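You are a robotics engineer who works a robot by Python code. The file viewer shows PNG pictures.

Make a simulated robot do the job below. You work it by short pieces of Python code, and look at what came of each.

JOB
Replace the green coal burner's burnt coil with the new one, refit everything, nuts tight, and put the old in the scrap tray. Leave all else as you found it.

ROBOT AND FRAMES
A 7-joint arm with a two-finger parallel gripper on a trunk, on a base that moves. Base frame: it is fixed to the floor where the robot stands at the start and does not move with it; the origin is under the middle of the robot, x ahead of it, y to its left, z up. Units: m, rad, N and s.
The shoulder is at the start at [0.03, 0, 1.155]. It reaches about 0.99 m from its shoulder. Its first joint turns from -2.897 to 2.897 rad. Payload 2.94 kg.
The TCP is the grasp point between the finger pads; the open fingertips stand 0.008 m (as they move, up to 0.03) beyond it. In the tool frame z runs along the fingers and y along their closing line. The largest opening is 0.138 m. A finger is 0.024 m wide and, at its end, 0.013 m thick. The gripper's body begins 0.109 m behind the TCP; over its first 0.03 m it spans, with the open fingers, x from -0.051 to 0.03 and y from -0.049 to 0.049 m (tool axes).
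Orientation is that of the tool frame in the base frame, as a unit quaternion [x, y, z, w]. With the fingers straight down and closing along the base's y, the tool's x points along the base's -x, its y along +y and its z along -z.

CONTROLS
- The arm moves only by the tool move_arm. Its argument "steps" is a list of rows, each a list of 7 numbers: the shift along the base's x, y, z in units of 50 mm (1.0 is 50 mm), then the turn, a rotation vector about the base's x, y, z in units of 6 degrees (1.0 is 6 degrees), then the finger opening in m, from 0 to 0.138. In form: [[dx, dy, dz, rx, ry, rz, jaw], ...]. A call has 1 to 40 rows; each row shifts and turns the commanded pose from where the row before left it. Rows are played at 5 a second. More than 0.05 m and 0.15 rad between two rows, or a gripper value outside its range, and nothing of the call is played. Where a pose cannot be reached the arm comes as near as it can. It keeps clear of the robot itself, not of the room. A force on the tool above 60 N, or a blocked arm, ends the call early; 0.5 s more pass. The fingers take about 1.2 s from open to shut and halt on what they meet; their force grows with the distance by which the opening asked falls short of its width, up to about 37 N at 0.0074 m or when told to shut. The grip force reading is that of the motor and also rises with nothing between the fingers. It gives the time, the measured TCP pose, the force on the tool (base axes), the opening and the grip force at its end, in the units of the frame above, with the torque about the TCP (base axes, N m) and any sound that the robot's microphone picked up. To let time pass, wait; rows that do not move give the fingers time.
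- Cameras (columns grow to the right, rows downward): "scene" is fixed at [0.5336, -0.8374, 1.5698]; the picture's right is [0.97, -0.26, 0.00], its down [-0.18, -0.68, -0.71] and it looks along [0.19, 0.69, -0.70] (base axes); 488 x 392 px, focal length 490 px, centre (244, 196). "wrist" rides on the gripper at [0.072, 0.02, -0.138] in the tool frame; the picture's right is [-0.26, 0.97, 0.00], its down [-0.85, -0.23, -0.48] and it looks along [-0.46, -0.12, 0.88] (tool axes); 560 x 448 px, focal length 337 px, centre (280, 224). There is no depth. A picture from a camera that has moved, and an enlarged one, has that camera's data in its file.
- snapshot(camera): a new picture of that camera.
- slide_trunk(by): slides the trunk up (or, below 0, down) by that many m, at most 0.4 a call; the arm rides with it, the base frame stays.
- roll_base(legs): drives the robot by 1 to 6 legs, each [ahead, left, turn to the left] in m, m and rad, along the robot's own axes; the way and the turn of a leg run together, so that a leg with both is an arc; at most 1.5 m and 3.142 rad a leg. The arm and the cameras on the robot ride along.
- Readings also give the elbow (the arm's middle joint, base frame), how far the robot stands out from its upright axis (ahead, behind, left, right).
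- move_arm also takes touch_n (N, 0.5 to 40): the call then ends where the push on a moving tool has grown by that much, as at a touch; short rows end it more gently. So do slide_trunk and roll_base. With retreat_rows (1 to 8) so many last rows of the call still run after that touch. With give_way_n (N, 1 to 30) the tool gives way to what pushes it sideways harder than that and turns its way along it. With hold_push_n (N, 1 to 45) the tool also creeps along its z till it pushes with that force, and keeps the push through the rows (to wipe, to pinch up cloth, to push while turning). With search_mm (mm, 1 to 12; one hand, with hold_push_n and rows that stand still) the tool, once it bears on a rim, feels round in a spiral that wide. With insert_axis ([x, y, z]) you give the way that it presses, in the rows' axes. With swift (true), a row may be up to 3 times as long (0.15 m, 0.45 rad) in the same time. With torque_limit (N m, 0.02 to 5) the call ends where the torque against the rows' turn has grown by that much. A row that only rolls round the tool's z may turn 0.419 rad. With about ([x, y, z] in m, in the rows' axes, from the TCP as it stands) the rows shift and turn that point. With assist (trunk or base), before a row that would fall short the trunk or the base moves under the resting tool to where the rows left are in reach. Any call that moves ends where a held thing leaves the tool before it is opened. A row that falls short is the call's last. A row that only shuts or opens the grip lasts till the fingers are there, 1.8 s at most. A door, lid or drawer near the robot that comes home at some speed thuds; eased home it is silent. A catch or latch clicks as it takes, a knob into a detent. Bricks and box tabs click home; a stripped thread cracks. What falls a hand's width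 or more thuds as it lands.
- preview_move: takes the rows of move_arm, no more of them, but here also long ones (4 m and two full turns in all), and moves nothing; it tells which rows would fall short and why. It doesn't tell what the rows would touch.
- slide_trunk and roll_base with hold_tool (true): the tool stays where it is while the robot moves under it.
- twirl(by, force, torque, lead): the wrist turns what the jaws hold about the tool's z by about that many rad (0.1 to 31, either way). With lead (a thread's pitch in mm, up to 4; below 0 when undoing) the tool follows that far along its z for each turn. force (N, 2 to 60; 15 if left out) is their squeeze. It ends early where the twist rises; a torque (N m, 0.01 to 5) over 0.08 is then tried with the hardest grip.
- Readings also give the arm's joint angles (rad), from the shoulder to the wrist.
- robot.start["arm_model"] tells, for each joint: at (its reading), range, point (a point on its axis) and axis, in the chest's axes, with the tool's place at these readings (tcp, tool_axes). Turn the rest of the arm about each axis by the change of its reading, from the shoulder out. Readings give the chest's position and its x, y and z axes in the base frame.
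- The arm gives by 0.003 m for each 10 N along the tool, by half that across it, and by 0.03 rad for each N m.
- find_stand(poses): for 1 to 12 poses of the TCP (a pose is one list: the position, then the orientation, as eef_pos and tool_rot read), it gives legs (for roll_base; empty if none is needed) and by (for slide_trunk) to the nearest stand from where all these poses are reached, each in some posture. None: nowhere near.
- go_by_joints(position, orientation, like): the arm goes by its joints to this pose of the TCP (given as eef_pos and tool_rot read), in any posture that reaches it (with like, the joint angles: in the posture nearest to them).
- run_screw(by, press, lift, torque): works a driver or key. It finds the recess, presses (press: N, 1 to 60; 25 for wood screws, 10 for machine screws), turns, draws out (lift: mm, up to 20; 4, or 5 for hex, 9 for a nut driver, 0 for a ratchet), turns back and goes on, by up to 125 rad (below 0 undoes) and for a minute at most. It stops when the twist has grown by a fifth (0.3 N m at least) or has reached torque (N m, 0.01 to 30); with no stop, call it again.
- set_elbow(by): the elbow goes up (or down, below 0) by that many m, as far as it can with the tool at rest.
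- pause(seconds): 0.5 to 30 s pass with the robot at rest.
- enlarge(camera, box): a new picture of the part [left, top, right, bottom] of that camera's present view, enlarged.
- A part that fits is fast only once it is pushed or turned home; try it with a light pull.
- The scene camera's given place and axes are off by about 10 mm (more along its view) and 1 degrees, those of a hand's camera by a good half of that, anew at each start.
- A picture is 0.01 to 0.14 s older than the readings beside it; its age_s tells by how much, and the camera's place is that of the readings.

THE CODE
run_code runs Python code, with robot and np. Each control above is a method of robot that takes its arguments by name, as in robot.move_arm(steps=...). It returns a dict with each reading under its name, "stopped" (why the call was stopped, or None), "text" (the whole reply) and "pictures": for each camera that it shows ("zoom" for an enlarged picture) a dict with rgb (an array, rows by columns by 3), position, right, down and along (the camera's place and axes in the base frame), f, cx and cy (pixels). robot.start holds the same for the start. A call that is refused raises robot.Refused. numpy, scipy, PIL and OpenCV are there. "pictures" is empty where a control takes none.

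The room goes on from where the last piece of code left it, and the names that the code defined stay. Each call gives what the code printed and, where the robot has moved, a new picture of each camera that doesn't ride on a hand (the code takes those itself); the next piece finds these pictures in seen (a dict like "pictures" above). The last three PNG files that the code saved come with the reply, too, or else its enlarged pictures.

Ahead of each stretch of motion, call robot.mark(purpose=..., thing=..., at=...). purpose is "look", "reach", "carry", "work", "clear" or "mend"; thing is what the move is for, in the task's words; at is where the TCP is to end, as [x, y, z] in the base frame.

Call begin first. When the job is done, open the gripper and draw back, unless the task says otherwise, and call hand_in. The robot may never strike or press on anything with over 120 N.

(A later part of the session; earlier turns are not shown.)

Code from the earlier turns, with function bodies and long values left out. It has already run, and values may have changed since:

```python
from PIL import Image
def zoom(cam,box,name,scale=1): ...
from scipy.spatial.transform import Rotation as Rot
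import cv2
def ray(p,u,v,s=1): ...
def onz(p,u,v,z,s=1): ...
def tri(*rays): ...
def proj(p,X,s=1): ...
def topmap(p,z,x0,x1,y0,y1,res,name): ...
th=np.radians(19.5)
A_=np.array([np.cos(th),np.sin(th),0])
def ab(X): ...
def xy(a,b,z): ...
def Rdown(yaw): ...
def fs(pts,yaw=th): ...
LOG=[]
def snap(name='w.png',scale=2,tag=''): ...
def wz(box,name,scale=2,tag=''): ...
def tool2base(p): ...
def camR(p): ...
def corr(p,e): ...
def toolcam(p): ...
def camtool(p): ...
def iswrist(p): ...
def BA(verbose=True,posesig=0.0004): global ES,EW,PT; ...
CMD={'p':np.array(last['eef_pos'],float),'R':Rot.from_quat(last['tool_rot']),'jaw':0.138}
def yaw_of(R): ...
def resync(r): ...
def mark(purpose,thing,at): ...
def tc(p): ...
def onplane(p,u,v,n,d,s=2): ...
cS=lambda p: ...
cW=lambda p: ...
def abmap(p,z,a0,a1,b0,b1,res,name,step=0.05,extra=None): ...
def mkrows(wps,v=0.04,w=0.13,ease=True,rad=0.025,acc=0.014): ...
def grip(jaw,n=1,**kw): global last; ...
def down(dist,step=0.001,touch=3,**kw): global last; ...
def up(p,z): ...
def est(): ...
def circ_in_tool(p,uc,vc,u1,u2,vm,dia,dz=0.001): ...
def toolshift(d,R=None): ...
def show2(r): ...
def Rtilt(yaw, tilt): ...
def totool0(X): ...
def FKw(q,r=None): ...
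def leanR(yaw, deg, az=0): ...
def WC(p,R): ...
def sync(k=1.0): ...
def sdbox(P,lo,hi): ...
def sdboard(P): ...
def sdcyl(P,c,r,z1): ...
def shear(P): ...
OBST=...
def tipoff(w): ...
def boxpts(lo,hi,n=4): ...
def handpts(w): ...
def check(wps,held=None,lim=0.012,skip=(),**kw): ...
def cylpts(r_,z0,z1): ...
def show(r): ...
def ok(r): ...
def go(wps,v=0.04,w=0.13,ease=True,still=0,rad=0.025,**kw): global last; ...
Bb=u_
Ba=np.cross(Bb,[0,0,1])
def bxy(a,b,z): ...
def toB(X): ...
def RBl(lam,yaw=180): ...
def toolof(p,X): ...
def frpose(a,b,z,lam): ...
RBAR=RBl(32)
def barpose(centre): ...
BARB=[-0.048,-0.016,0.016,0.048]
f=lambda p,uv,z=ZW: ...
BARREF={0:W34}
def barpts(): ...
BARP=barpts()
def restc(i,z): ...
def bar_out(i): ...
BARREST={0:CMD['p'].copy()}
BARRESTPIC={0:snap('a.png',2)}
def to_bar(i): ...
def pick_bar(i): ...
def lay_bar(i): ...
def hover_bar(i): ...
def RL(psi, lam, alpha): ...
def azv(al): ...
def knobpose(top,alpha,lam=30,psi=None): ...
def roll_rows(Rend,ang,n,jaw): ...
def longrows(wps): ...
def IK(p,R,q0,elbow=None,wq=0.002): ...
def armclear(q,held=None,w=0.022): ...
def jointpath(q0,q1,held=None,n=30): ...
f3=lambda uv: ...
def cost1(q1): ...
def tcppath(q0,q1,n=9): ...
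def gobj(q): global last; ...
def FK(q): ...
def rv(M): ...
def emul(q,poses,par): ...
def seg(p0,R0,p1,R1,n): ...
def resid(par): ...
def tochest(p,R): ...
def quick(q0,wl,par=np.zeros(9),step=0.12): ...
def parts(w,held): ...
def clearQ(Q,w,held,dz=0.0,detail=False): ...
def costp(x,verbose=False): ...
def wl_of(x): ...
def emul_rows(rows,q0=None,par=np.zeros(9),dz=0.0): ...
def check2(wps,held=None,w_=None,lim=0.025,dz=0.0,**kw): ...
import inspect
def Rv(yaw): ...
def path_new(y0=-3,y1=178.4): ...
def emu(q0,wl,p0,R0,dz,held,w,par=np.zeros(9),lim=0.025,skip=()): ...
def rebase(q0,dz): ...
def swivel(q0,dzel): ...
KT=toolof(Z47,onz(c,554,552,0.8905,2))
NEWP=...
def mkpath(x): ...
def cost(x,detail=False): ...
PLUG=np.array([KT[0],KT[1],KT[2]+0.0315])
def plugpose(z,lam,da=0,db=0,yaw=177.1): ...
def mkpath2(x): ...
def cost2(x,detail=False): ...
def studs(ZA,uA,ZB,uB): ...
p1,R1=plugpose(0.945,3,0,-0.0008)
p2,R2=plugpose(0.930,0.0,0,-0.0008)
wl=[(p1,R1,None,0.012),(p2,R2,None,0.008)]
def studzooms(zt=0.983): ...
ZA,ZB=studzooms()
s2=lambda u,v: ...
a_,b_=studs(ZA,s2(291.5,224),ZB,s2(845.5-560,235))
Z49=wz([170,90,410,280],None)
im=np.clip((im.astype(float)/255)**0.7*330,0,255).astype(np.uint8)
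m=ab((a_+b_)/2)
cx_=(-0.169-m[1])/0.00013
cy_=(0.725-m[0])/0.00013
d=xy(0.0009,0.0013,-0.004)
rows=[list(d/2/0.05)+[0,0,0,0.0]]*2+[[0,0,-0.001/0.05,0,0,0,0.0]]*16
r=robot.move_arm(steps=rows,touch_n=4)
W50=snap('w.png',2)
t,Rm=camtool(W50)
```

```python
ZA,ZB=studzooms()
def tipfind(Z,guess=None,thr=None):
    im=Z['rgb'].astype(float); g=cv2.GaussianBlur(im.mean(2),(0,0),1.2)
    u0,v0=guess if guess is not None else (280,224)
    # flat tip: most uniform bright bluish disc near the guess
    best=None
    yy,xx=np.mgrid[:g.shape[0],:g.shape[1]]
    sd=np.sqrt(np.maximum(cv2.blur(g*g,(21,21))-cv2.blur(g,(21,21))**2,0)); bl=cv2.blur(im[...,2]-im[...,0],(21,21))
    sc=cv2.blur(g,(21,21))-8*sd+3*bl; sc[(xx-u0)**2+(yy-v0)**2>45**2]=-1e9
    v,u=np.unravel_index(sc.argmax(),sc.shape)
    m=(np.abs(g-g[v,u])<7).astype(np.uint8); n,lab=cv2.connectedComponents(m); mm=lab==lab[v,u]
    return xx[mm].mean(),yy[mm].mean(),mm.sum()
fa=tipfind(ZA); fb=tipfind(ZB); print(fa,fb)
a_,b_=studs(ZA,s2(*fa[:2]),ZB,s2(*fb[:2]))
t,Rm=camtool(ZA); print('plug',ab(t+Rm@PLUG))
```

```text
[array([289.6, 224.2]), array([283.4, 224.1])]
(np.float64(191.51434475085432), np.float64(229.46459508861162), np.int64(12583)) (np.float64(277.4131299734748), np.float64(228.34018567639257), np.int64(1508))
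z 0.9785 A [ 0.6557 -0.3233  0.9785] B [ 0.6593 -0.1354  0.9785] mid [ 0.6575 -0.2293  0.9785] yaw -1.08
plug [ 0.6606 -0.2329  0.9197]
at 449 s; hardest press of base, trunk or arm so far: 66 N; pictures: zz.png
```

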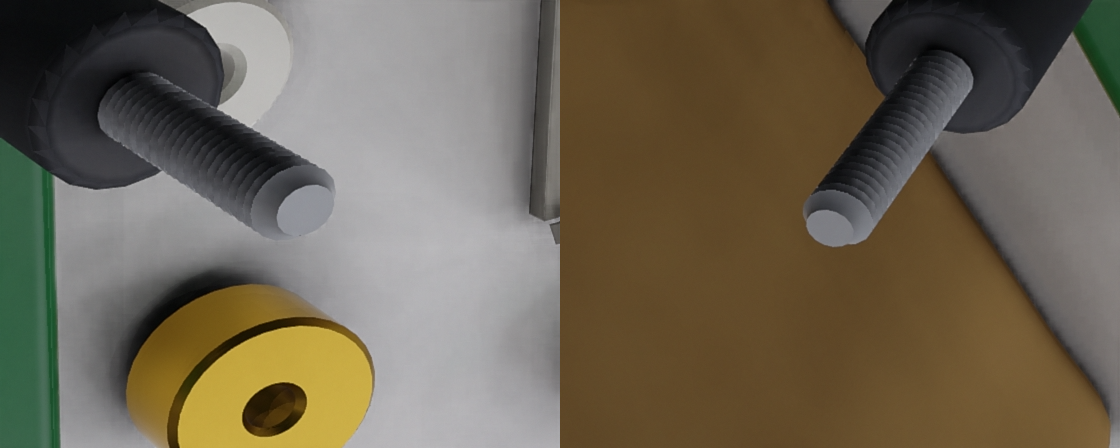

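```python
a_,b_=studs(ZA,s2(304.5,209.5),ZB,s2(830-560,228))
t,Rm=camtool(ZA); print('plug',ab(t+Rm@PLUG),'off',np.round(ab((a_+b_)/2-(t+Rm@PLUG))*1000,1))
```

```text
z 0.9846 A [ 0.6585 -0.328   0.9846] B [ 0.6629 -0.1401  0.9846] mid [ 0.6607 -0.234   0.9846] yaw -1.35
plug [ 0.6606 -0.2329  0.9197] off [ 0.2 -1.1 64.9]
at 449 s; hardest press of base, trunk or arm so far: 66 N; pictures: none, as the robot has not moved
```

```python
d=xy(-0.0005,-0.0012,0.0)
rows=[list(d/0.05)+[0,0,0,0.0]]+[[0,0,0,0,0,0,0.0]]+[[0,0,-0.001/0.05,0,0,0,0.0]]*10
r=robot.move_arm(steps=rows,touch_n=7); last=r; CMD['p']=CMD['p']+d+[0,0,-0.010]; show(r)
if r['stopped']: CMD['p'][2]=est()[0][2]
W51=snap('w.png',2); t,Rm=camtool(W51); print('plug',ab(t+Rm@PLUG),'knob top',ab(t+Rm@KT))
S51=zoom('scene',[195,100,260,152],'s.png',2)
```

```text
t 451.8 ab [ 0.6615 -0.2337  0.9632] err(mm) [-0.2  1.2  2.1] yaw -182.8 roterr [-0.    -0.     0.001] WC [ 0.662 -0.234  1.235] elb [ 0.394 -0.461  1.263] 
   F [-0.4 -0.4  4.8] T [-0.05  0.05 -0.02] w 0.0231 gf 36.3 q [1.093, 1.274, 1.571, 1.908, -1.29, 1.473, -2.302]
plug [ 0.6584 -0.2345  0.9122] knob top [ 0.6584 -0.2345  0.9437]
at 452 s; hardest press of base, trunk or arm so far: 66 N; pictures: scene, w.png, s.png
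```

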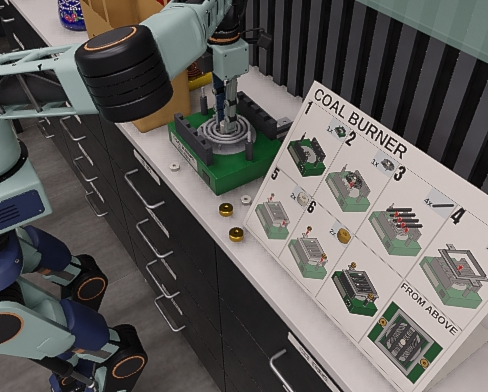

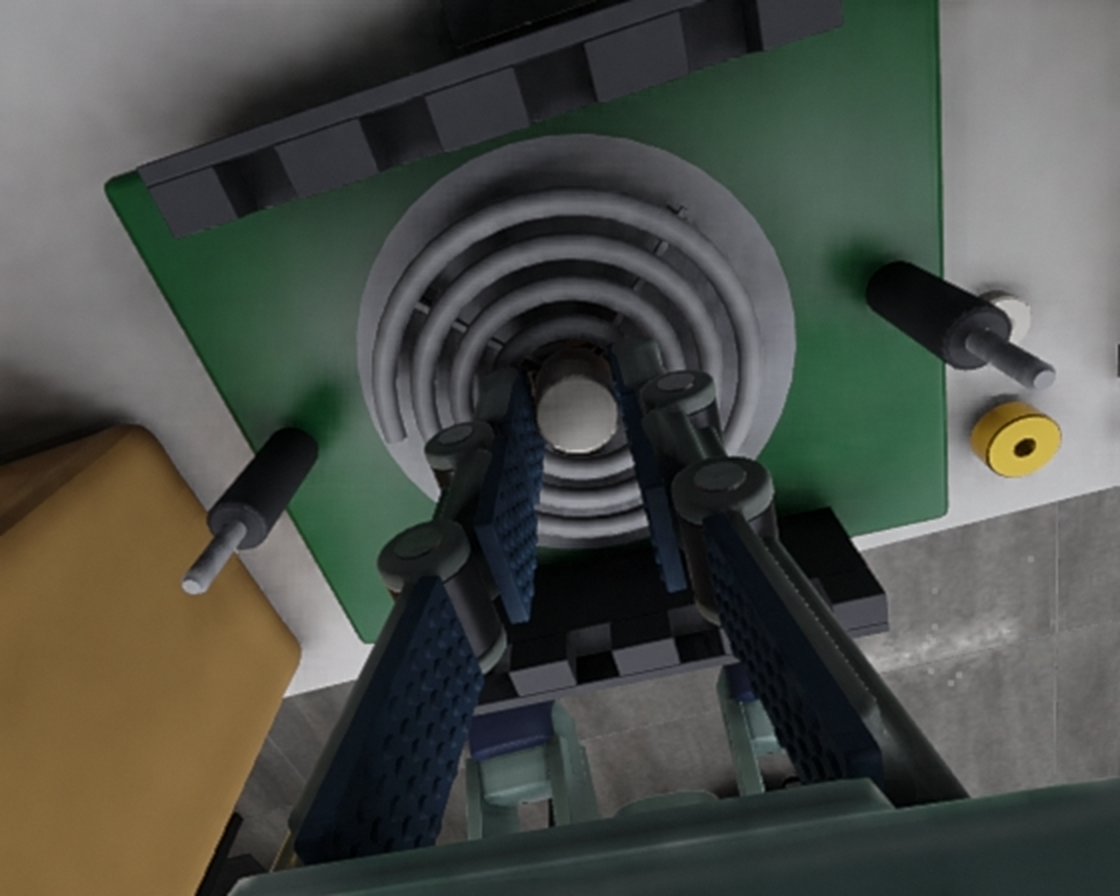

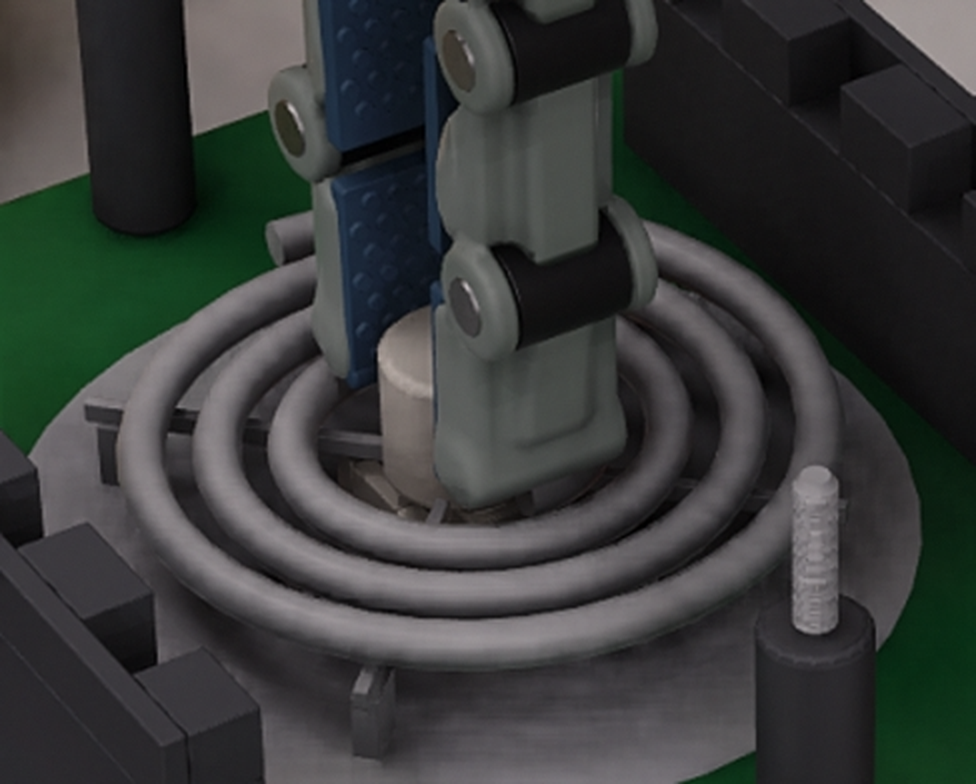

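```python
r=down(0.005,0.001,10)
W52=snap(None); t,Rm=camtool(W52); print('knob top',ab(t+Rm@KT))
S52=zoom('scene',[195,100,260,152],'s.png',2)
a=S51['rgb'].astype(np.float32).mean(2); b=S52['rgb'].astype(np.float32).mean(2)
print(cv2.phaseCorrelate(a[270:385,60:400],b[270:385,60:400]), cv2.phaseCorrelate(a[20:200,220:330],b[20:200,220:330]))
print(BARREST, BARB)
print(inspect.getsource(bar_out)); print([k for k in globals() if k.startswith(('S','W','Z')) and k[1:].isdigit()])
```

```text
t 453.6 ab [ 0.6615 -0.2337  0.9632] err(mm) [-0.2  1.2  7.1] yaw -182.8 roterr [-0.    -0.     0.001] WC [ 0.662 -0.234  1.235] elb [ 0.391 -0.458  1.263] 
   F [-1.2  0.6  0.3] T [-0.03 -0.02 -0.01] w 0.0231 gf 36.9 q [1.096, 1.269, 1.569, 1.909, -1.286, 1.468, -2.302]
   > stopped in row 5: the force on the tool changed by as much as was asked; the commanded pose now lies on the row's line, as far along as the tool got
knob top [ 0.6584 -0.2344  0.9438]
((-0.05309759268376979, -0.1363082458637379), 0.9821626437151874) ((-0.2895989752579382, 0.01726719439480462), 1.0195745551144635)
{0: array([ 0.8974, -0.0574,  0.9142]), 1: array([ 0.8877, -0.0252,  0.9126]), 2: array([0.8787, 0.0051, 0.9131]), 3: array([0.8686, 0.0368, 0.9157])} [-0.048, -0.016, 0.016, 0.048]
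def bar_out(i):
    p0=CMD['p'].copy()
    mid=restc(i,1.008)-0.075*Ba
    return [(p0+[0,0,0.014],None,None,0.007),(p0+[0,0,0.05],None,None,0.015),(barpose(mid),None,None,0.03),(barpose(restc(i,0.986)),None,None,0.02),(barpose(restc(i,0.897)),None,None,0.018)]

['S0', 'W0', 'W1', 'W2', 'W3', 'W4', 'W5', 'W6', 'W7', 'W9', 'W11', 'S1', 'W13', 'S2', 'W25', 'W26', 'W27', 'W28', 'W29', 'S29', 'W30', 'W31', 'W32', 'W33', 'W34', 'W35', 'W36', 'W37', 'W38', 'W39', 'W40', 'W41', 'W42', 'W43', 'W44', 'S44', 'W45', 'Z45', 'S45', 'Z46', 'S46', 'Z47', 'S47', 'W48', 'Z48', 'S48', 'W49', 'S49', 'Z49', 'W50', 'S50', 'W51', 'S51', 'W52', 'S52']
at 454 s; hardest press of base, trunk or arm so far: 66 N; pictures: scene, s.png
```

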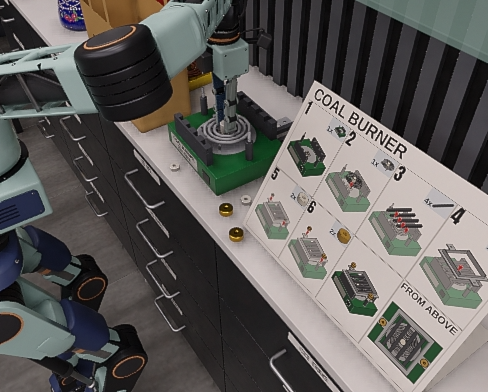

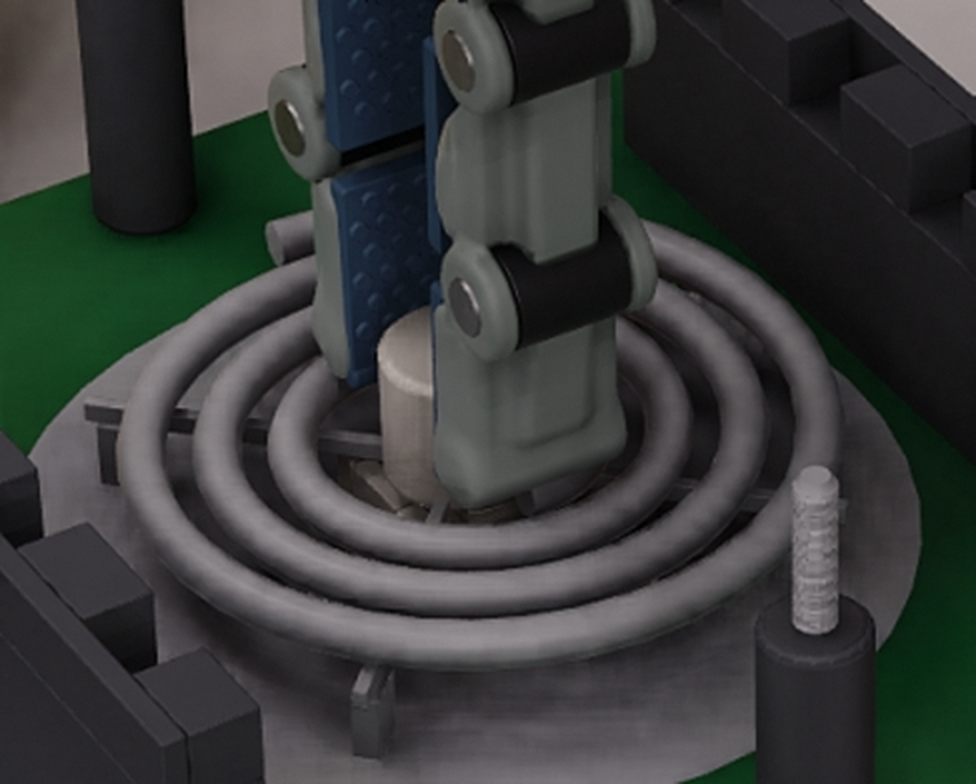

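```python
print(type(BARREF), [type(v) for v in (BARREF.values() if isinstance(BARREF,dict) else BARREF)])
def getp(v): return v if isinstance(v,dict) else v[0]
im=np.vstack([np.hstack([getp(BARREF[i])['rgb'] for i in (0,3)]),np.hstack([getp(BARRESTPIC[i])['rgb'] for i in (0,3)])]); Image.fromarray(im).save('ref.png')
for i in range(4):
    t,Rm=camtool(getp(BARREF[i])); t2,Rm2=camtool(getp(BARRESTPIC[i]))
    print(i,'pocket',np.round(toB(t),4),np.round((Rot.from_matrix(Rm)*RBAR.inv()).as_rotvec(),3),'nominal',np.round(toB(barpose(bxy(0,BARB[i],0.9595))),4),'rest',ab(t2),ab(BARREST[i]),np.round((Rot.from_matrix(Rm2)*RBAR.inv()).as_rotvec(),3))
print(BARP)
OBST['coil']=lambda P:np.minimum(sdcyl(P,[0.6593,-0.234],0.06,0.932),sdcyl(P,[0.6593,-0.234],0.011,0.945))
p0=CMD['p'].copy()
for i in (3,0):
    pr=BARREST[i]
    wl=[(p0+[0,0,0.018]-0.001*A_,leanR(177.1,1.5,0),0.034,0.01),(xy(0.675,-0.24+0.3*(ab(pr)[1]+0.24),1.01),RBl(14),0.03,0.025),(xy(0.76,ab(pr)[1],1.012),RBAR,0.02,0.03),(up(pr,0.985)-0.012*Ba,RBAR,0.02,0.03),(pr+[0,0,0.025],RBAR,0.02,0.02)]
    rows=check2(wl,None,0.03,lim=0.028)
```

```text
<class 'dict'> [<class 'dict'>, <class 'dict'>, <class 'dict'>, <class 'dict'>]
0 pocket [-0.0092 -0.0497  0.9817] [ 0.002  0.    -0.001] nominal [-0.0089 -0.048   0.9815] rest [ 0.8268 -0.3537  0.9143] [ 0.8268 -0.3536  0.9142] [ 0.003 -0.001 -0.003]
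1 pocket [-0.0089 -0.0157  0.9805] [ 0.     0.003 -0.002] nominal [-0.0089 -0.016   0.9815] rest [ 0.8282 -0.3198  0.9127] [ 0.8283 -0.3201  0.9126] [-0.001  0.    -0.002]
2 pocket [-0.0096  0.0173  0.9811] [-0.003  0.002 -0.001] nominal [-0.0089  0.016   0.9815] rest [ 0.8295 -0.2889  0.9127] [ 0.8299 -0.2885  0.9131] [-0.002  0.001 -0.001]
3 pocket [-0.0082  0.0488  0.9843] [-0.002  0.    -0.001] nominal [-0.0089  0.048   0.9815] rest [ 0.8309 -0.2557  0.9162] [ 0.8311 -0.2552  0.9157] [-0.002  0.001  0.001]
[[-0.072   0.006  -0.019 ]
 [-0.0783  0.006  -0.0088]
 [-0.072  -0.006  -0.019 ]
 [-0.0783 -0.006  -0.0088]
 [-0.0635  0.006  -0.0137]
 [-0.0699  0.006  -0.0035]
 [-0.0635 -0.006  -0.0137]
 [-0.0699 -0.006  -0.0035]
 [-0.055   0.006  -0.0084]
 [-0.0614  0.006   0.0018]
 [-0.055  -0.006  -0.0084]
 [-0.0614 -0.006   0.0018]
 [-0.0465  0.006  -0.0031]
 [-0.0529  0.006   0.0071]
 [-0.0465 -0.006  -0.0031]
 [-0.0529 -0.006   0.0071]
 [-0.0381  0.006   0.0022]
 [-0.0444  0.006   0.0124]
 [-0.0381 -0.006   0.0022]
 [-0.0444 -0.006   0.0124]
 [-0.0296  0.006   0.0075]
 [-0.0359  0.006   0.0177]
 [-0.0296 -0.006   0.0075]
 [-0.0359 -0.006   0.0177]
 [-0.0211  0.006   0.0128]
 [-0.0275  0.006   0.023 ]
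 [-0.0211 -0.006   0.0128]
 [-0.0275 -0.006   0.023 ]
 [-0.0126  0.006   0.0181]
 [-0.019   0.006   0.0283]
 [-0.0126 -0.006   0.0181]
 [-0.019  -0.006   0.0283]
 [-0.0041  0.006   0.0234]
 [-0.0105  0.006   0.0336]
 [-0.0041 -0.006   0.0234]
 [-0.0105 -0.006   0.0336]
 [ 0.0043  0.006   0.0287]
 [-0.002   0.006   0.0389]
 [ 0.0043 -0.006   0.0287]
 [-0.002  -0.006   0.0389]
 [ 0.0128  0.006   0.034 ]
 [ 0.0065  0.006   0.0442]
 [ 0.0128 -0.006   0.034 ]
 [ 0.0065 -0.006   0.0442]
 [ 0.0213  0.006   0.0393]
 [ 0.0149  0.006   0.0495]
 [ 0.0213 -0.006   0.0393]
 [ 0.0149 -0.006   0.0495]
 [ 0.0298  0.006   0.0446]
 [ 0.0234  0.006   0.0548]
 [ 0.0298 -0.006   0.0446]
 [ 0.0234 -0.006   0.0548]
 [ 0.0383  0.006   0.0499]
 [ 0.0319  0.006   0.0601]
 [ 0.0383 -0.006   0.0499]
 [ 0.0319 -0.006   0.0601]
 [ 0.0467  0.006   0.0552]
 [ 0.0404  0.006   0.0654]
 [ 0.0467 -0.006   0.0552]
 [ 0.0404 -0.006   0.0654]
 [ 0.0552  0.006   0.0605]
 [ 0.0489  0.006   0.0707]
 [ 0.0552 -0.006   0.0605]
 [ 0.0489 -0.006   0.0707]
 [ 0.0637  0.006   0.0658]
 [ 0.0574  0.006   0.076 ]
 [ 0.0637 -0.006   0.0658]
 [ 0.0574 -0.006   0.076 ]]
12 rows q [ 1.06  1.4   1.46  1.83 -1.87  1.05 -2.22] elb [ 0.409 -0.461  1.217] minq2 1.23 dq 0.06 {'fore-shelf': (22, 1), 'WC-shelf': (22, 1), 'finger-bwall': (19, 5), 'finger-bars': (17, 11), 'finger-coil': (3, 0)}
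12 rows q [ 1.04  1.28  1.36  1.83 -1.8   0.93 -2.18] elb [ 0.41  -0.451  1.255] minq2 1.21 dq 0.06 {'fore-shelf': (22, 1), 'WC-shelf': (22, 1), 'finger-bwall': (19, 5), 'finger-bars': (17, 11), 'finger-coil': (3, 0)}
every row is in reach
13 rows q [ 1.21  1.47  1.51  1.74 -1.8   1.02 -2.49] elb [ 0.362 -0.492  1.195] minq2 1.24 dq 0.04 {'fore-shelf': (23, 1), 'WC-shelf': (23, 1), 'body-board': (28, 8), 'finger-bwall': (19, 6), 'knuckle-studA': (25, 4), 'finger-studA': (23, 4), 'finger-bars': (15, 12), 'finger-coil': (3, 1)}
13 rows q [ 1.19  1.33  1.38  1.74 -1.71  0.88 -2.46] elb [ 0.365 -0.482  1.241] minq2 1.22 dq 0.05 {'fore-shelf': (23, 1), 'WC-shelf': (23, 1), 'body-board': (28, 8), 'finger-bwall': (19, 6), 'knuckle-studA': (25, 4), 'finger-studA': (23, 4), 'finger-bars': (15, 12), 'finger-coil': (3, 1)}
every row is in reach
at 454 s; hardest press of base, trunk or arm so far: 66 N; pictures: scene, ref.png
```

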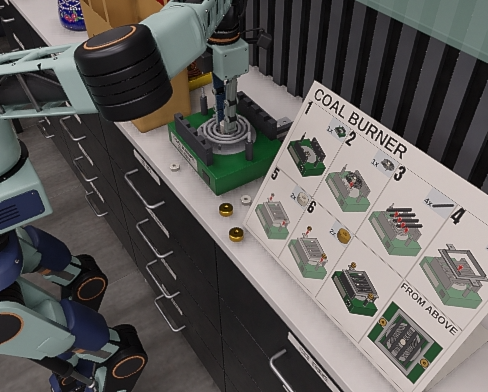

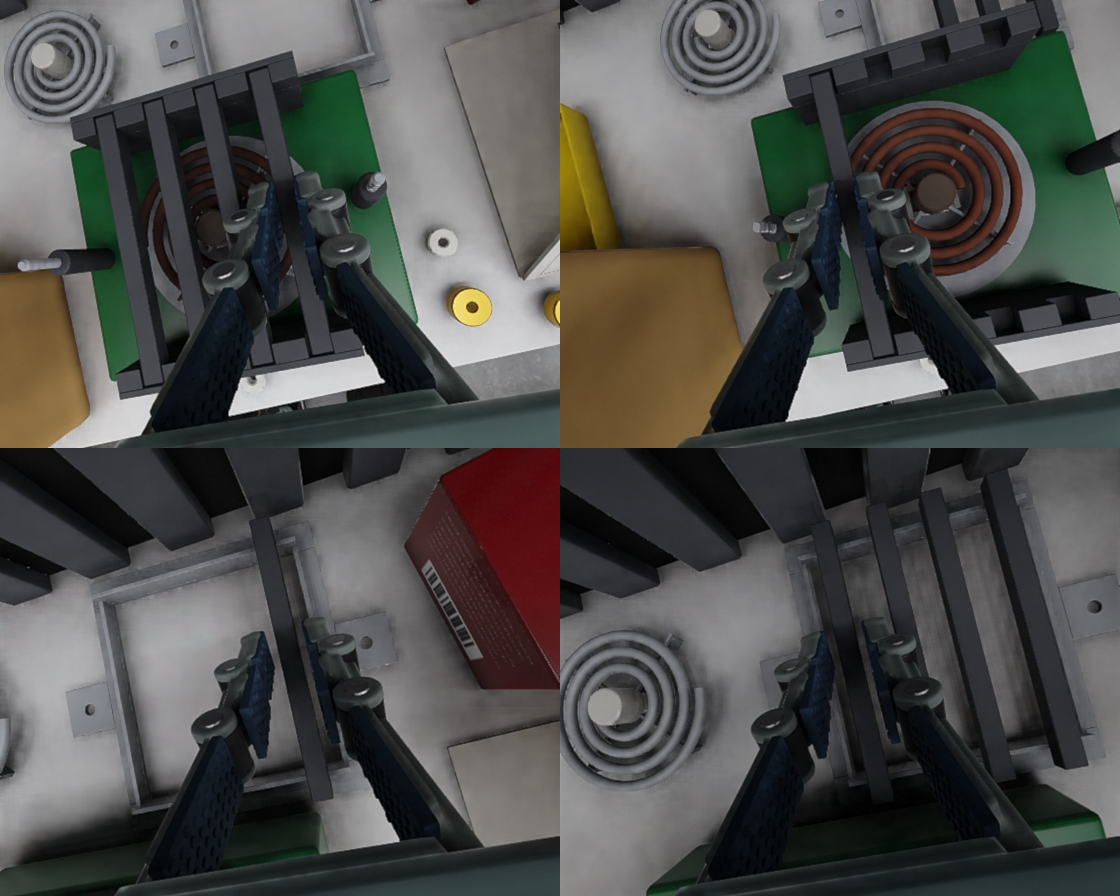

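```python
pr=BARREST[3].copy(); pr[2]=0.9135
mark('clear','new coil, seated',p0+[0,0,0.018])
r=grip(0.034)
mark('reach','first bar',pr)
wl=[(p0+[0,0,0.018]-0.001*A_,leanR(177.1,1.5,0),0.034,0.01),(xy(0.675,-0.245,1.012),RBl(14),0.03,0.025),(xy(0.76,ab(pr)[1],1.014),RBAR,0.02,0.03),(up(pr,0.985)-0.012*Ba,RBAR,0.02,0.03),(pr+[0,0,0.022],RBAR,0.02,0.02)]
r=go(wl,still=1); CMD['w']=0.012
W53=snap('w.png',2)
S53=zoom('scene',[195,100,260,152],'s.png',2)
t,Rm=camtool(W53); print(ab(t))
```

```text
t 454.1 ab [ 0.6616 -0.2335  0.9634] err(mm) [-0.2  1.4  0.2] yaw -182.8 roterr [ 0.    -0.002  0.001] WC [ 0.661 -0.233  1.235] elb [ 0.391 -0.458  1.263] 
   F [0.6 0.5 3.3] T [-0.01 -0.03  0.01] w 0.0337 gf 0.0 q [1.094, 1.269, 1.569, 1.909, -1.288, 1.468, -2.302]
   > mean force: [-0.24, -0.17, 1.52]
t 457.0 ab [ 0.8306 -0.2533  0.9358] err(mm) [-0.5  1.9  0.3] yaw -181.6 roterr [ 0.001 -0.005 -0.   ] WC [ 0.685 -0.249  1.166] elb [ 0.408 -0.463  1.214] 
   F [-0.3 -0.8 -0.5] T [ 0.    0.01 -0.01] w 0.0199 gf 0.1 q [1.056, 1.396, 1.463, 1.838, -1.88, 1.047, -2.206]
[ 0.8306 -0.2553  0.9366]
at 457 s; hardest press of base, trunk or arm so far: 66 N; pictures: scene, w.png, s.png
```

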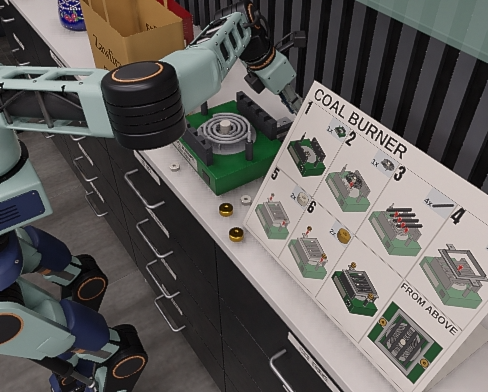

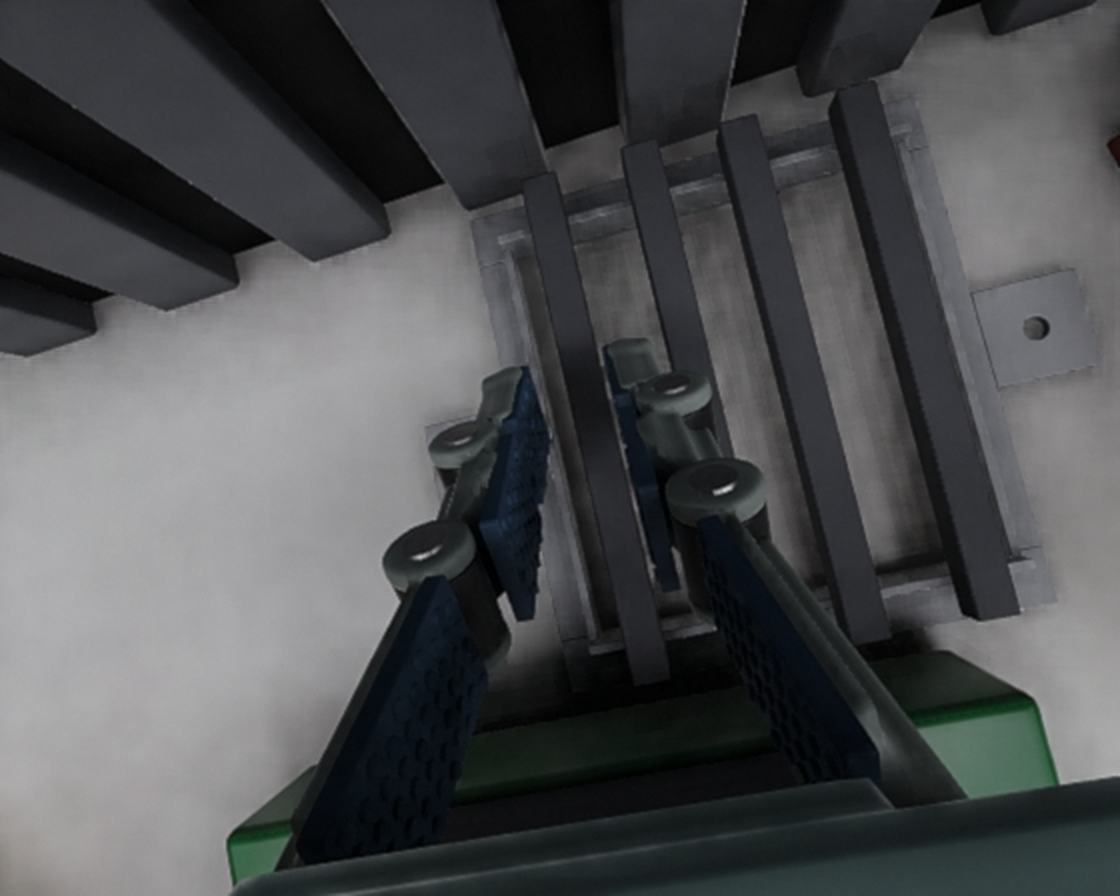

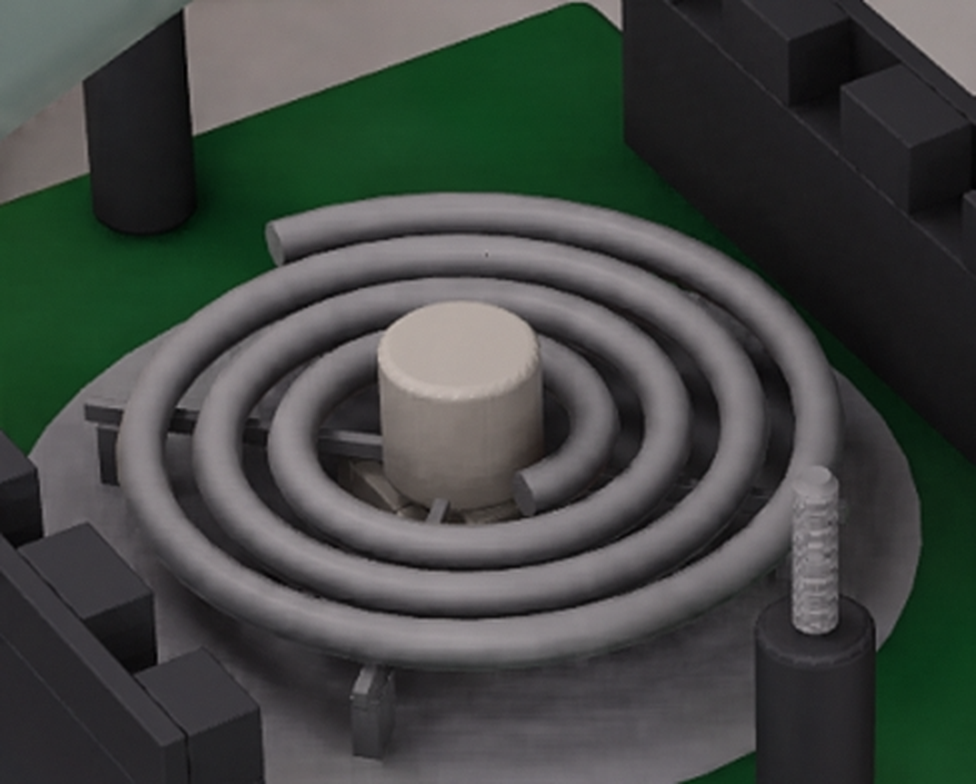

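```python
c=cW(W53)
ends={3:((540,177),(651,682)),2:((640,145),None),1:((738,119),(872,640)),0:((857,86),(997,616))}
from scipy.optimize import brentq
for i,(f,n) in ends.items():
    if n is None: print(i,ab(onz(c,*f,0.8915,2))); continue
    z=brentq(lambda z:np.linalg.norm(onz(c,*f,z,2)-onz(c,*n,z,2))-0.16,0.85,0.95)
    F=onz(c,*f,0.8915,2);N=onz(c,*n,0.8915,2); d=ab(F-N)
    print(i,'z for 160',round(z,4),'centre',ab((F+N)/2),'yaw %.2f'%np.degrees(np.arctan2(d[1],d[0])),'TCP',ab(barpose((F+N)/2)),ab(BARREST[i]))
```

```text
3 z for 160 0.8897 centre [ 0.84   -0.2575  0.8915] yaw -1.94 TCP [ 0.8311 -0.2573  0.9135] [ 0.8311 -0.2552  0.9157]
2 [ 0.9196 -0.2926  0.8915]
1 z for 160 0.8902 centre [ 0.8387 -0.3208  0.8915] yaw -1.43 TCP [ 0.8298 -0.3206  0.9135] [ 0.8283 -0.3201  0.9126]
0 z for 160 0.8897 centre [ 0.8378 -0.3556  0.8915] yaw -1.90 TCP [ 0.8289 -0.3553  0.9135] [ 0.8268 -0.3536  0.9142]
at 457 s; hardest press of base, trunk or arm so far: 66 N; pictures: none, as the robot has not moved
```

```python
def barmeas(pf,f,pn,n,s=2):
    cf,cn=cW(pf),cW(pn)
    z=brentq(lambda z:np.linalg.norm(onz(cf,*f,z,s)-onz(cn,*n,z,s))-0.16,0.85,1.05)
    F=onz(cf,*f,z,s);N=onz(cn,*n,z,s); d=ab(F-N); C=(F+N)/2
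    print('centre',ab(C),'B',np.round(toB(C),4),'yaw %.2f'%np.degrees(np.arctan2(d[1],d[0])),'tool',np.round(toolof(pf,C)*1000,1)); return C,F,N
C3,_,_=barmeas(W53,(540,177),W53,(651,682))
C1,_,_=barmeas(W53,(738,119),W53,(872,640))
C0,_,_=barmeas(W53,(857,86),W53,(997,616))
C2=onz(cW(W53),640,145,C1[2],2)-0.08*Ba
BC_={0:C0,1:C1,2:C2,3:C3}
def take_bar(i,C):
    e=camtool(snap(None))[0]; tg=barpose(up(C,0.8905)); d=tg-e; print('d',np.round(ab(d)*1000,1))
    r=go([(CMD['p']+[d[0],d[1],d[2]*0.4],None,0.02,0.006),(CMD['p']+d,None,0.02,0.007)],still=0)
    if ok(r): r=grip(0.0,2)
    return r
r=take_bar(3,C3)
W54=snap('w.png',2)
```

```text
centre [ 0.8402 -0.2574  0.8897] B [ 0.1815 -0.0183  0.8897] yaw -1.94 tool [-16.8   1.8  44.8]
centre [ 0.8389 -0.3211  0.8902] B [ 0.1819 -0.082   0.8902] yaw -1.43 tool [-16.3  65.5  44.7]
centre [ 0.8379 -0.3563  0.8897] B [ 0.182  -0.1172  0.8897] yaw -1.90 tool [-16.6 100.7  45.2]
d [  0.7  -1.9 -24. ]
t 458.2 ab [ 0.8319 -0.2553  0.912 ] err(mm) [0.1 1.8 0.5] yaw -181.7 roterr [ 0.003 -0.005  0.   ] WC [ 0.686 -0.252  1.142] elb [ 0.411 -0.462  1.203] 
   F [-0.1  1.   0.3] T [ 0.03 -0.01 -0.02] w 0.0199 gf 0.0 q [1.049, 1.419, 1.417, 1.831, -1.922, 1.012, -2.189]
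t 459.1 ab [ 0.8312 -0.2555  0.9108] err(mm) [-0.6  1.6 -0.7] yaw -181.7 roterr [ 0.001 -0.003 -0.   ] WC [ 0.686 -0.251  1.141] elb [ 0.411 -0.463  1.201] 
   F [0.1 0.6 0.4] T [ 0.02  0.08 -0.01] w 0.012 gf 36.6 q [1.051, 1.442, 1.426, 1.833, -1.939, 1.028, -2.19]
   > mean force: [-0.07, 0.0, 0.2]
at 459 s; hardest press of base, trunk or arm so far: 66 N; pictures: scene, w.png
```

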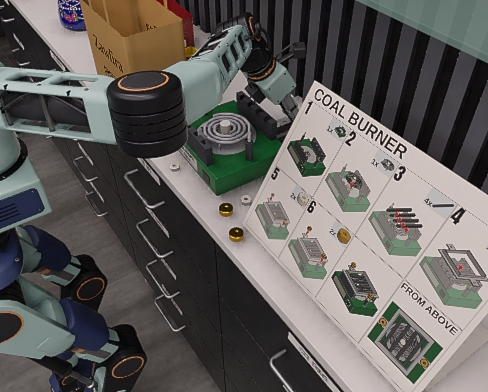

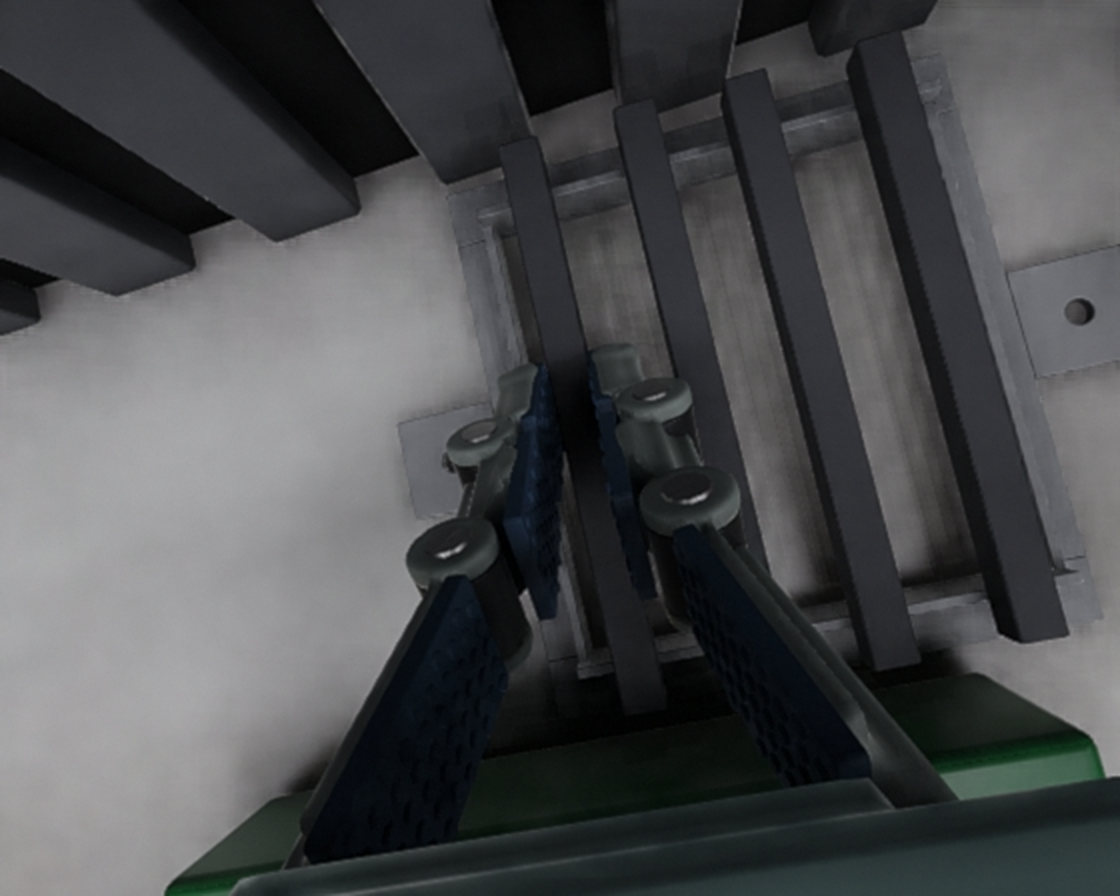

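```python
def endzooms(boxes=((220,40,300,104),(282,320,362,384))):
    out=[wz(list(b),None) for b in boxes]
    im=np.hstack([o['rgb'] for o in out]); im=np.clip((im/255.)**0.7*400,0,255).astype(np.uint8); Image.fromarray(im).save('zz.png'); return out
ZF,ZN=endzooms()
def bar_in(i,C,zh=0.979):
    # C: held bar's top centre in tool frame
    pose=lambda X: np.array(X)-RBAR.apply(C)
    c0=CMD['p']+RBAR.apply(C); tg=bxy(0,BARB[i],zh)
    zc=1.008 if i==0 else 0.996
    m1=c0+0.45*(tg-c0)
    return [(pose(c0+[0,0,0.012]-0.002*Ba),None,None,0.008),(pose(up(c0,0.987)-0.003*Ba),None,None,0.03),(pose(up(m1,zc)),None,None,0.035),(pose(up(tg,zh+0.012)),None,None,0.03),(pose(tg),None,None,0.008)]
Ct=RBAR.inv().apply(bxy(0,0,0.9595)-barpose(bxy(0,0,0.9595))); print(Ct)
OBST['bars']=lambda P:sdbox(P,[0.75,-0.39,0.8],[0.925,-0.225,0.878])
rows=check2(bar_in(3,Ct),BARP,0.012,lim=0.025,rad=0.012)
```

```text
[-0.0041 -0.      0.0234]
13 rows q [ 1.28  1.23  1.7   2.44 -1.81  1.21 -1.82] elb [ 0.333 -0.483  1.283] minq2 1.22 dq 0.06 {'fore-shelf': (19, 4), 'WC-shelf': (19, 4), 'held-base': (7, 2), 'held-fwall': (7, 12), 'held-bwall': (7, 12), 'finger-bwall': (25, 8), 'finger-studB': (22, 12), 'held-wall': (10, 0), 'held-counter': (22, 0), 'finger-counter': (25, 0), 'held-bars': (3, 0), 'finger-bars': (6, 0)}
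13 rows q [ 1.28  1.25  1.7   2.44 -1.81  1.22 -1.83] elb [ 0.334 -0.484  1.279] minq2 1.25 dq 0.06 {'fore-shelf': (19, 4), 'WC-shelf': (19, 4), 'held-base': (7, 2), 'held-fwall': (7, 12), 'held-bwall': (7, 12), 'finger-bwall': (25, 8), 'finger-studB': (22, 12), 'held-wall': (10, 0), 'held-counter': (22, 0), 'finger-counter': (25, 0), 'held-bars': (3, 0), 'finger-bars': (6, 0)}
every row is in reach
at 459 s; hardest press of base, trunk or arm so far: 66 N; pictures: scene, zz.png
```

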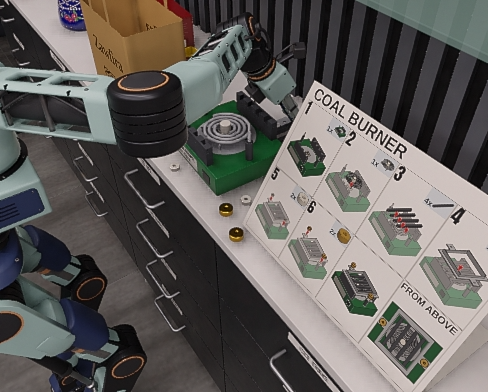

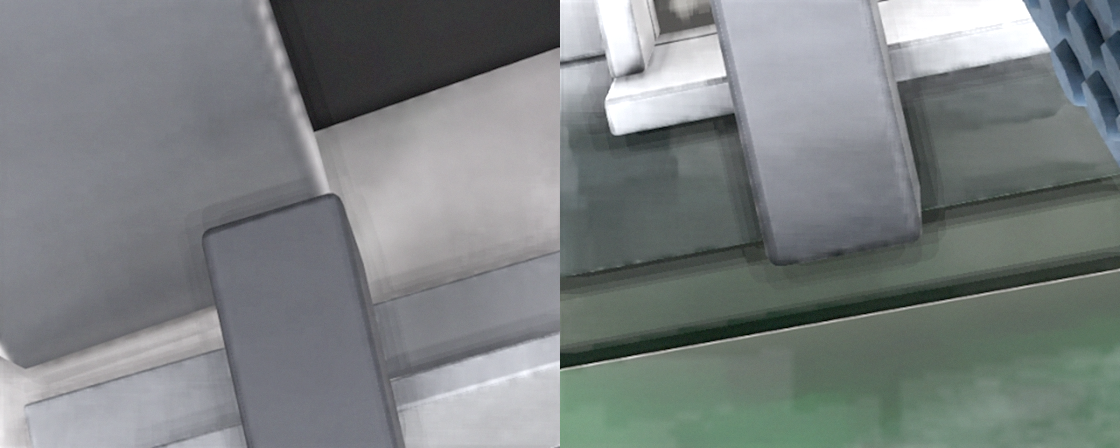

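```python
C,F,N=barmeas(ZF,(269.5,212),ZN,(286,253.5),1)
Cb=toolof(ZF,C); Fb=toolof(ZF,F); Nb=toolof(ZF,N)
mark('carry','first bar to its pockets',bxy(0,BARB[3],0.9595)-RBAR.apply(Cb))
r=go(bar_in(3,Cb),rad=0.012,still=2)
W55=snap('w.png',2)
ZF,ZN=endzooms()
t,Rm=camtool(ZF); print('bar',np.round(toB(t+Rm@Cb),4),np.round(toB(t+Rm@Fb),4),np.round(toB(t+Rm@Nb),4))
```

```text
centre [ 0.8402 -0.2558  0.8898] B [ 0.1814 -0.0167  0.8898] yaw -1.58 tool [-4.  -0.1 23.3]
t 462.2 ab [ 0.6509 -0.1822  1.0011] err(mm) [-0.9  3.6  0.2] yaw -181.7 roterr [ 0.001 -0.003 -0.   ] WC [ 0.506 -0.178  1.231] elb [ 0.334 -0.479  1.285] 
   F [-0.  -0.1 -1.2] T [ 0.01 -0.    0.05] w 0.012 gf 37.1 q [1.276, 1.216, 1.702, 2.438, -1.798, 1.204, -1.812]
   > mean force: [0.38, 0.15, -2.47]
bar [-0.0006  0.0505  0.9787] [0.0794 0.0506 0.9786] [-0.0806  0.0504  0.9787]
at 462 s; hardest press of base, trunk or arm so far: 66 N; pictures: scene, w.png, zz.png
```

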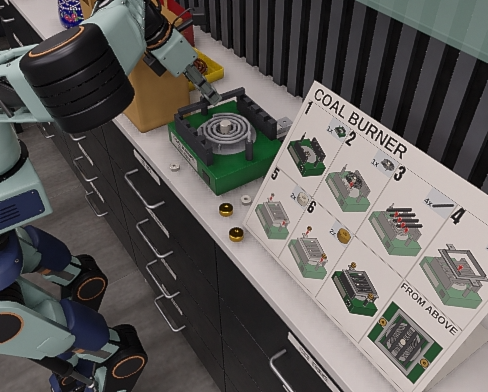

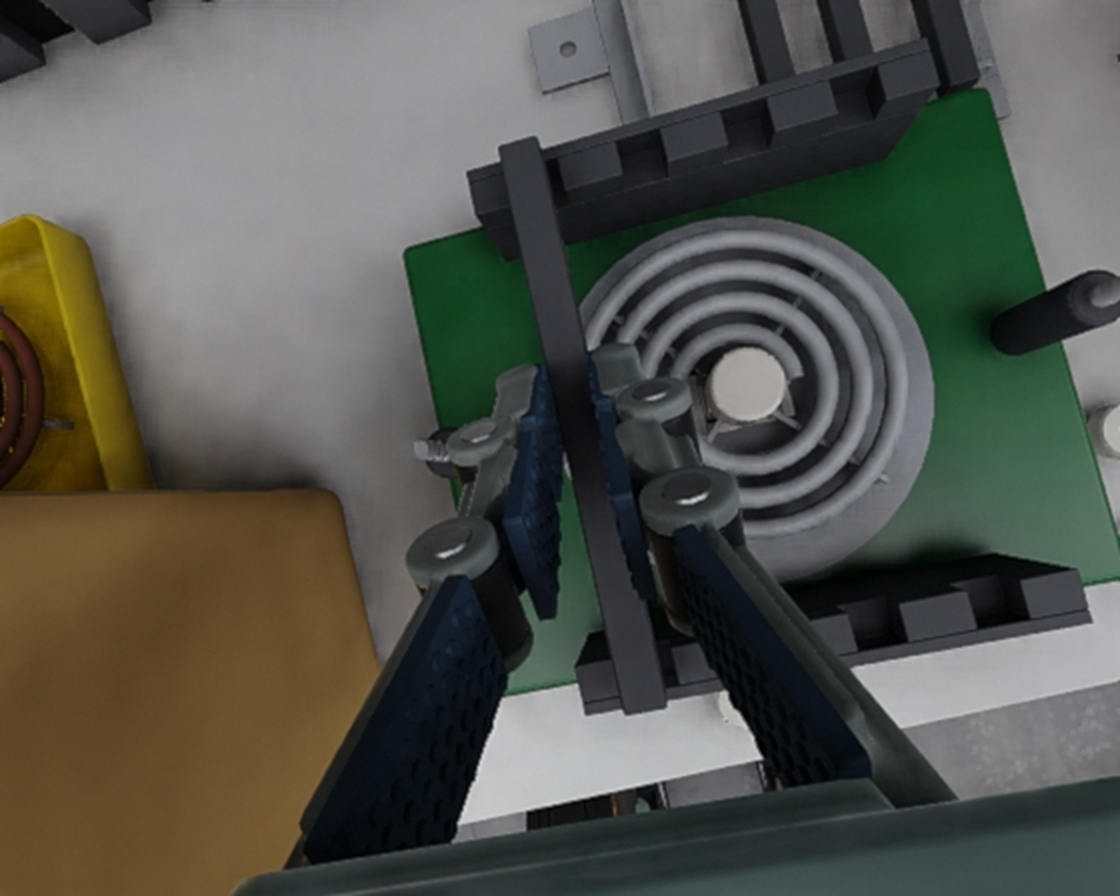

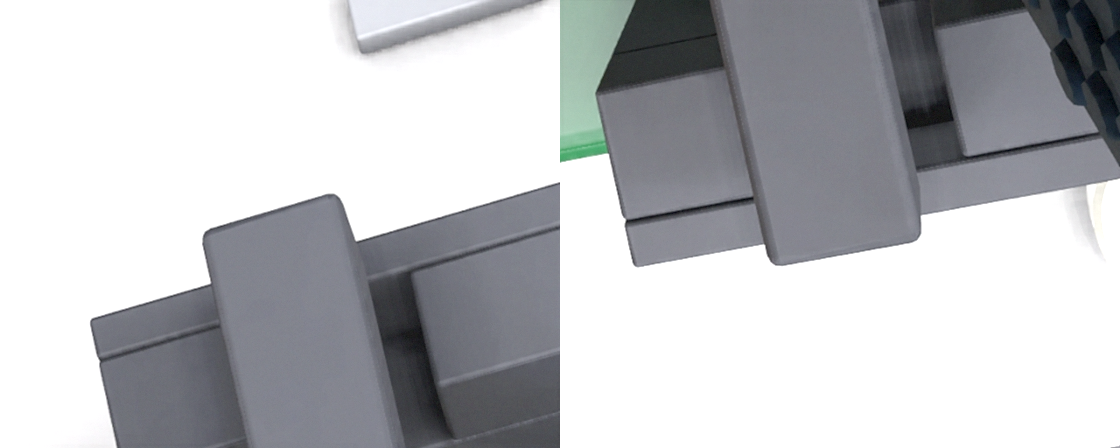

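```python
def pocket(ZF,f,ZN,n,side=-1,L=0.162):
    cf,cn=cW(ZF),cW(ZN)
    z=brentq(lambda z:np.linalg.norm(onz(cf,*f,z,1)-onz(cn,*n,z,1))-L,0.85,1.05)
    F=onz(cf,*f,z,1)-side*0.007*Bb;N=onz(cn,*n,z,1)-side*0.007*Bb
    t,Rm=camtool(ZF); oF=F-(t+Rm@Fb); oN=N-(t+Rm@Nb); o=(oF+oN)/2
    print('z',round(z,4),'pocket',np.round(toB(F),4),np.round(toB(N),4),'offset far',np.round([oF@Ba*1e3,oF@Bb*1e3,oF[2]*1e3],1),'near',np.round([oN@Ba*1e3,oN@Bb*1e3,oN[2]*1e3],1))
    return o,np.degrees((oF-oN)@Bb/0.16)
o,dy=pocket(ZF,(412,272),ZN,(404,156)); print(ab(o),dy)
for z in (0.9595,): print(toB(onz(cW(ZF),412,272,z)),toB(onz(cW(ZN),404,156,z)),toB(onz(cW(ZF),91,320,z)),toB(onz(cW(ZN),76,267,z)))
```

```text
z 0.9595 pocket [0.0812 0.0481 0.9595] [-0.0808  0.0477  0.9595] offset far [  1.8  -2.5 -19.2] near [ -0.2  -2.7 -19.3]
[ 0.0008 -0.0026 -0.0192] 0.06583436793204928
[0.0812 0.0411 0.9595] [-0.0807  0.0407  0.9595] [0.0851 0.0699 0.9595] [-0.0848  0.0694  0.9595]
at 462 s; hardest press of base, trunk or arm so far: 66 N; pictures: none, as the robot has not moved
```

```python
def baroff(i):
    t,Rm=camtool(snap(None)); X=t+Rm@Cb; o=bxy(0,BARB[i],0.9595)-X
    print('bar offset mm',np.round([o@Ba*1e3,o@Bb*1e3,o[2]*1e3],1),'ends b',np.round((toB(t+Rm@Fb)[1]-BARB[i])*1e3,1),np.round((toB(t+Rm@Nb)[1]-BARB[i])*1e3,1),'ends z',np.round((t+Rm@Fb)[2],4),np.round((t+Rm@Nb)[2],4)); return o
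def seat_bar(i,o):
    # lateral correction while sinking to 2.5 mm above the walls, then feel down
    d=np.array([o[0],o[1],min(0,o[2]+0.0145)])
    r=go([(CMD['p']+d,None,None,0.003)],still=1)
    o=baroff(i)
    if np.hypot(o[0],o[1])>0.002: return r,o
    d=np.array([o[0],o[1],0])*0.7 if np.hypot(o[0],o[1])>0.0005 else np.zeros(3)
    n=int(round((-o[2]+0.004)/0.0015))
    rows=[list((d+[0,0,-0.0005])/0.05)+[0,0,0,0.0]]+[[0,0,-0.0015/0.05,0,0,0,0.0]]*n
    global last
    z0=CMD['p'][2]
    r=robot.move_arm(steps=rows,touch_n=3.5); last=r; CMD['p']=CMD['p']+d+[0,0,-0.0005-0.0015*n]; show(r)
    if r['stopped']: CMD['p'][2]=est()[0][2]
    return r,baroff(i)
mark('carry','first bar into its pockets',bxy(0,BARB[3],0.9595)-RBAR.apply(Cb))
r,o=seat_bar(3,o)
ZF,ZN=endzooms()
```

```text
t 462.9 ab [ 0.6528 -0.188   0.9959] err(mm) [ 0.2  0.4 -0.2] yaw -181.7 roterr [ 0.001 -0.003 -0.   ] WC [ 0.508 -0.184  1.226] elb [ 0.332 -0.483  1.281] 
   F [-0.6 -0.3 -1.2] T [ 0.03 -0.01 -0.04] w 0.012 gf 36.6 q [1.286, 1.223, 1.686, 2.436, -1.812, 1.194, -1.822]
bar offset mm [ -1.2   2.  -15.2] ends b -1.8 -2.1 ends z 0.9748 0.9746
at 463 s; hardest press of base, trunk or arm so far: 66 N; pictures: scene, zz.png
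```

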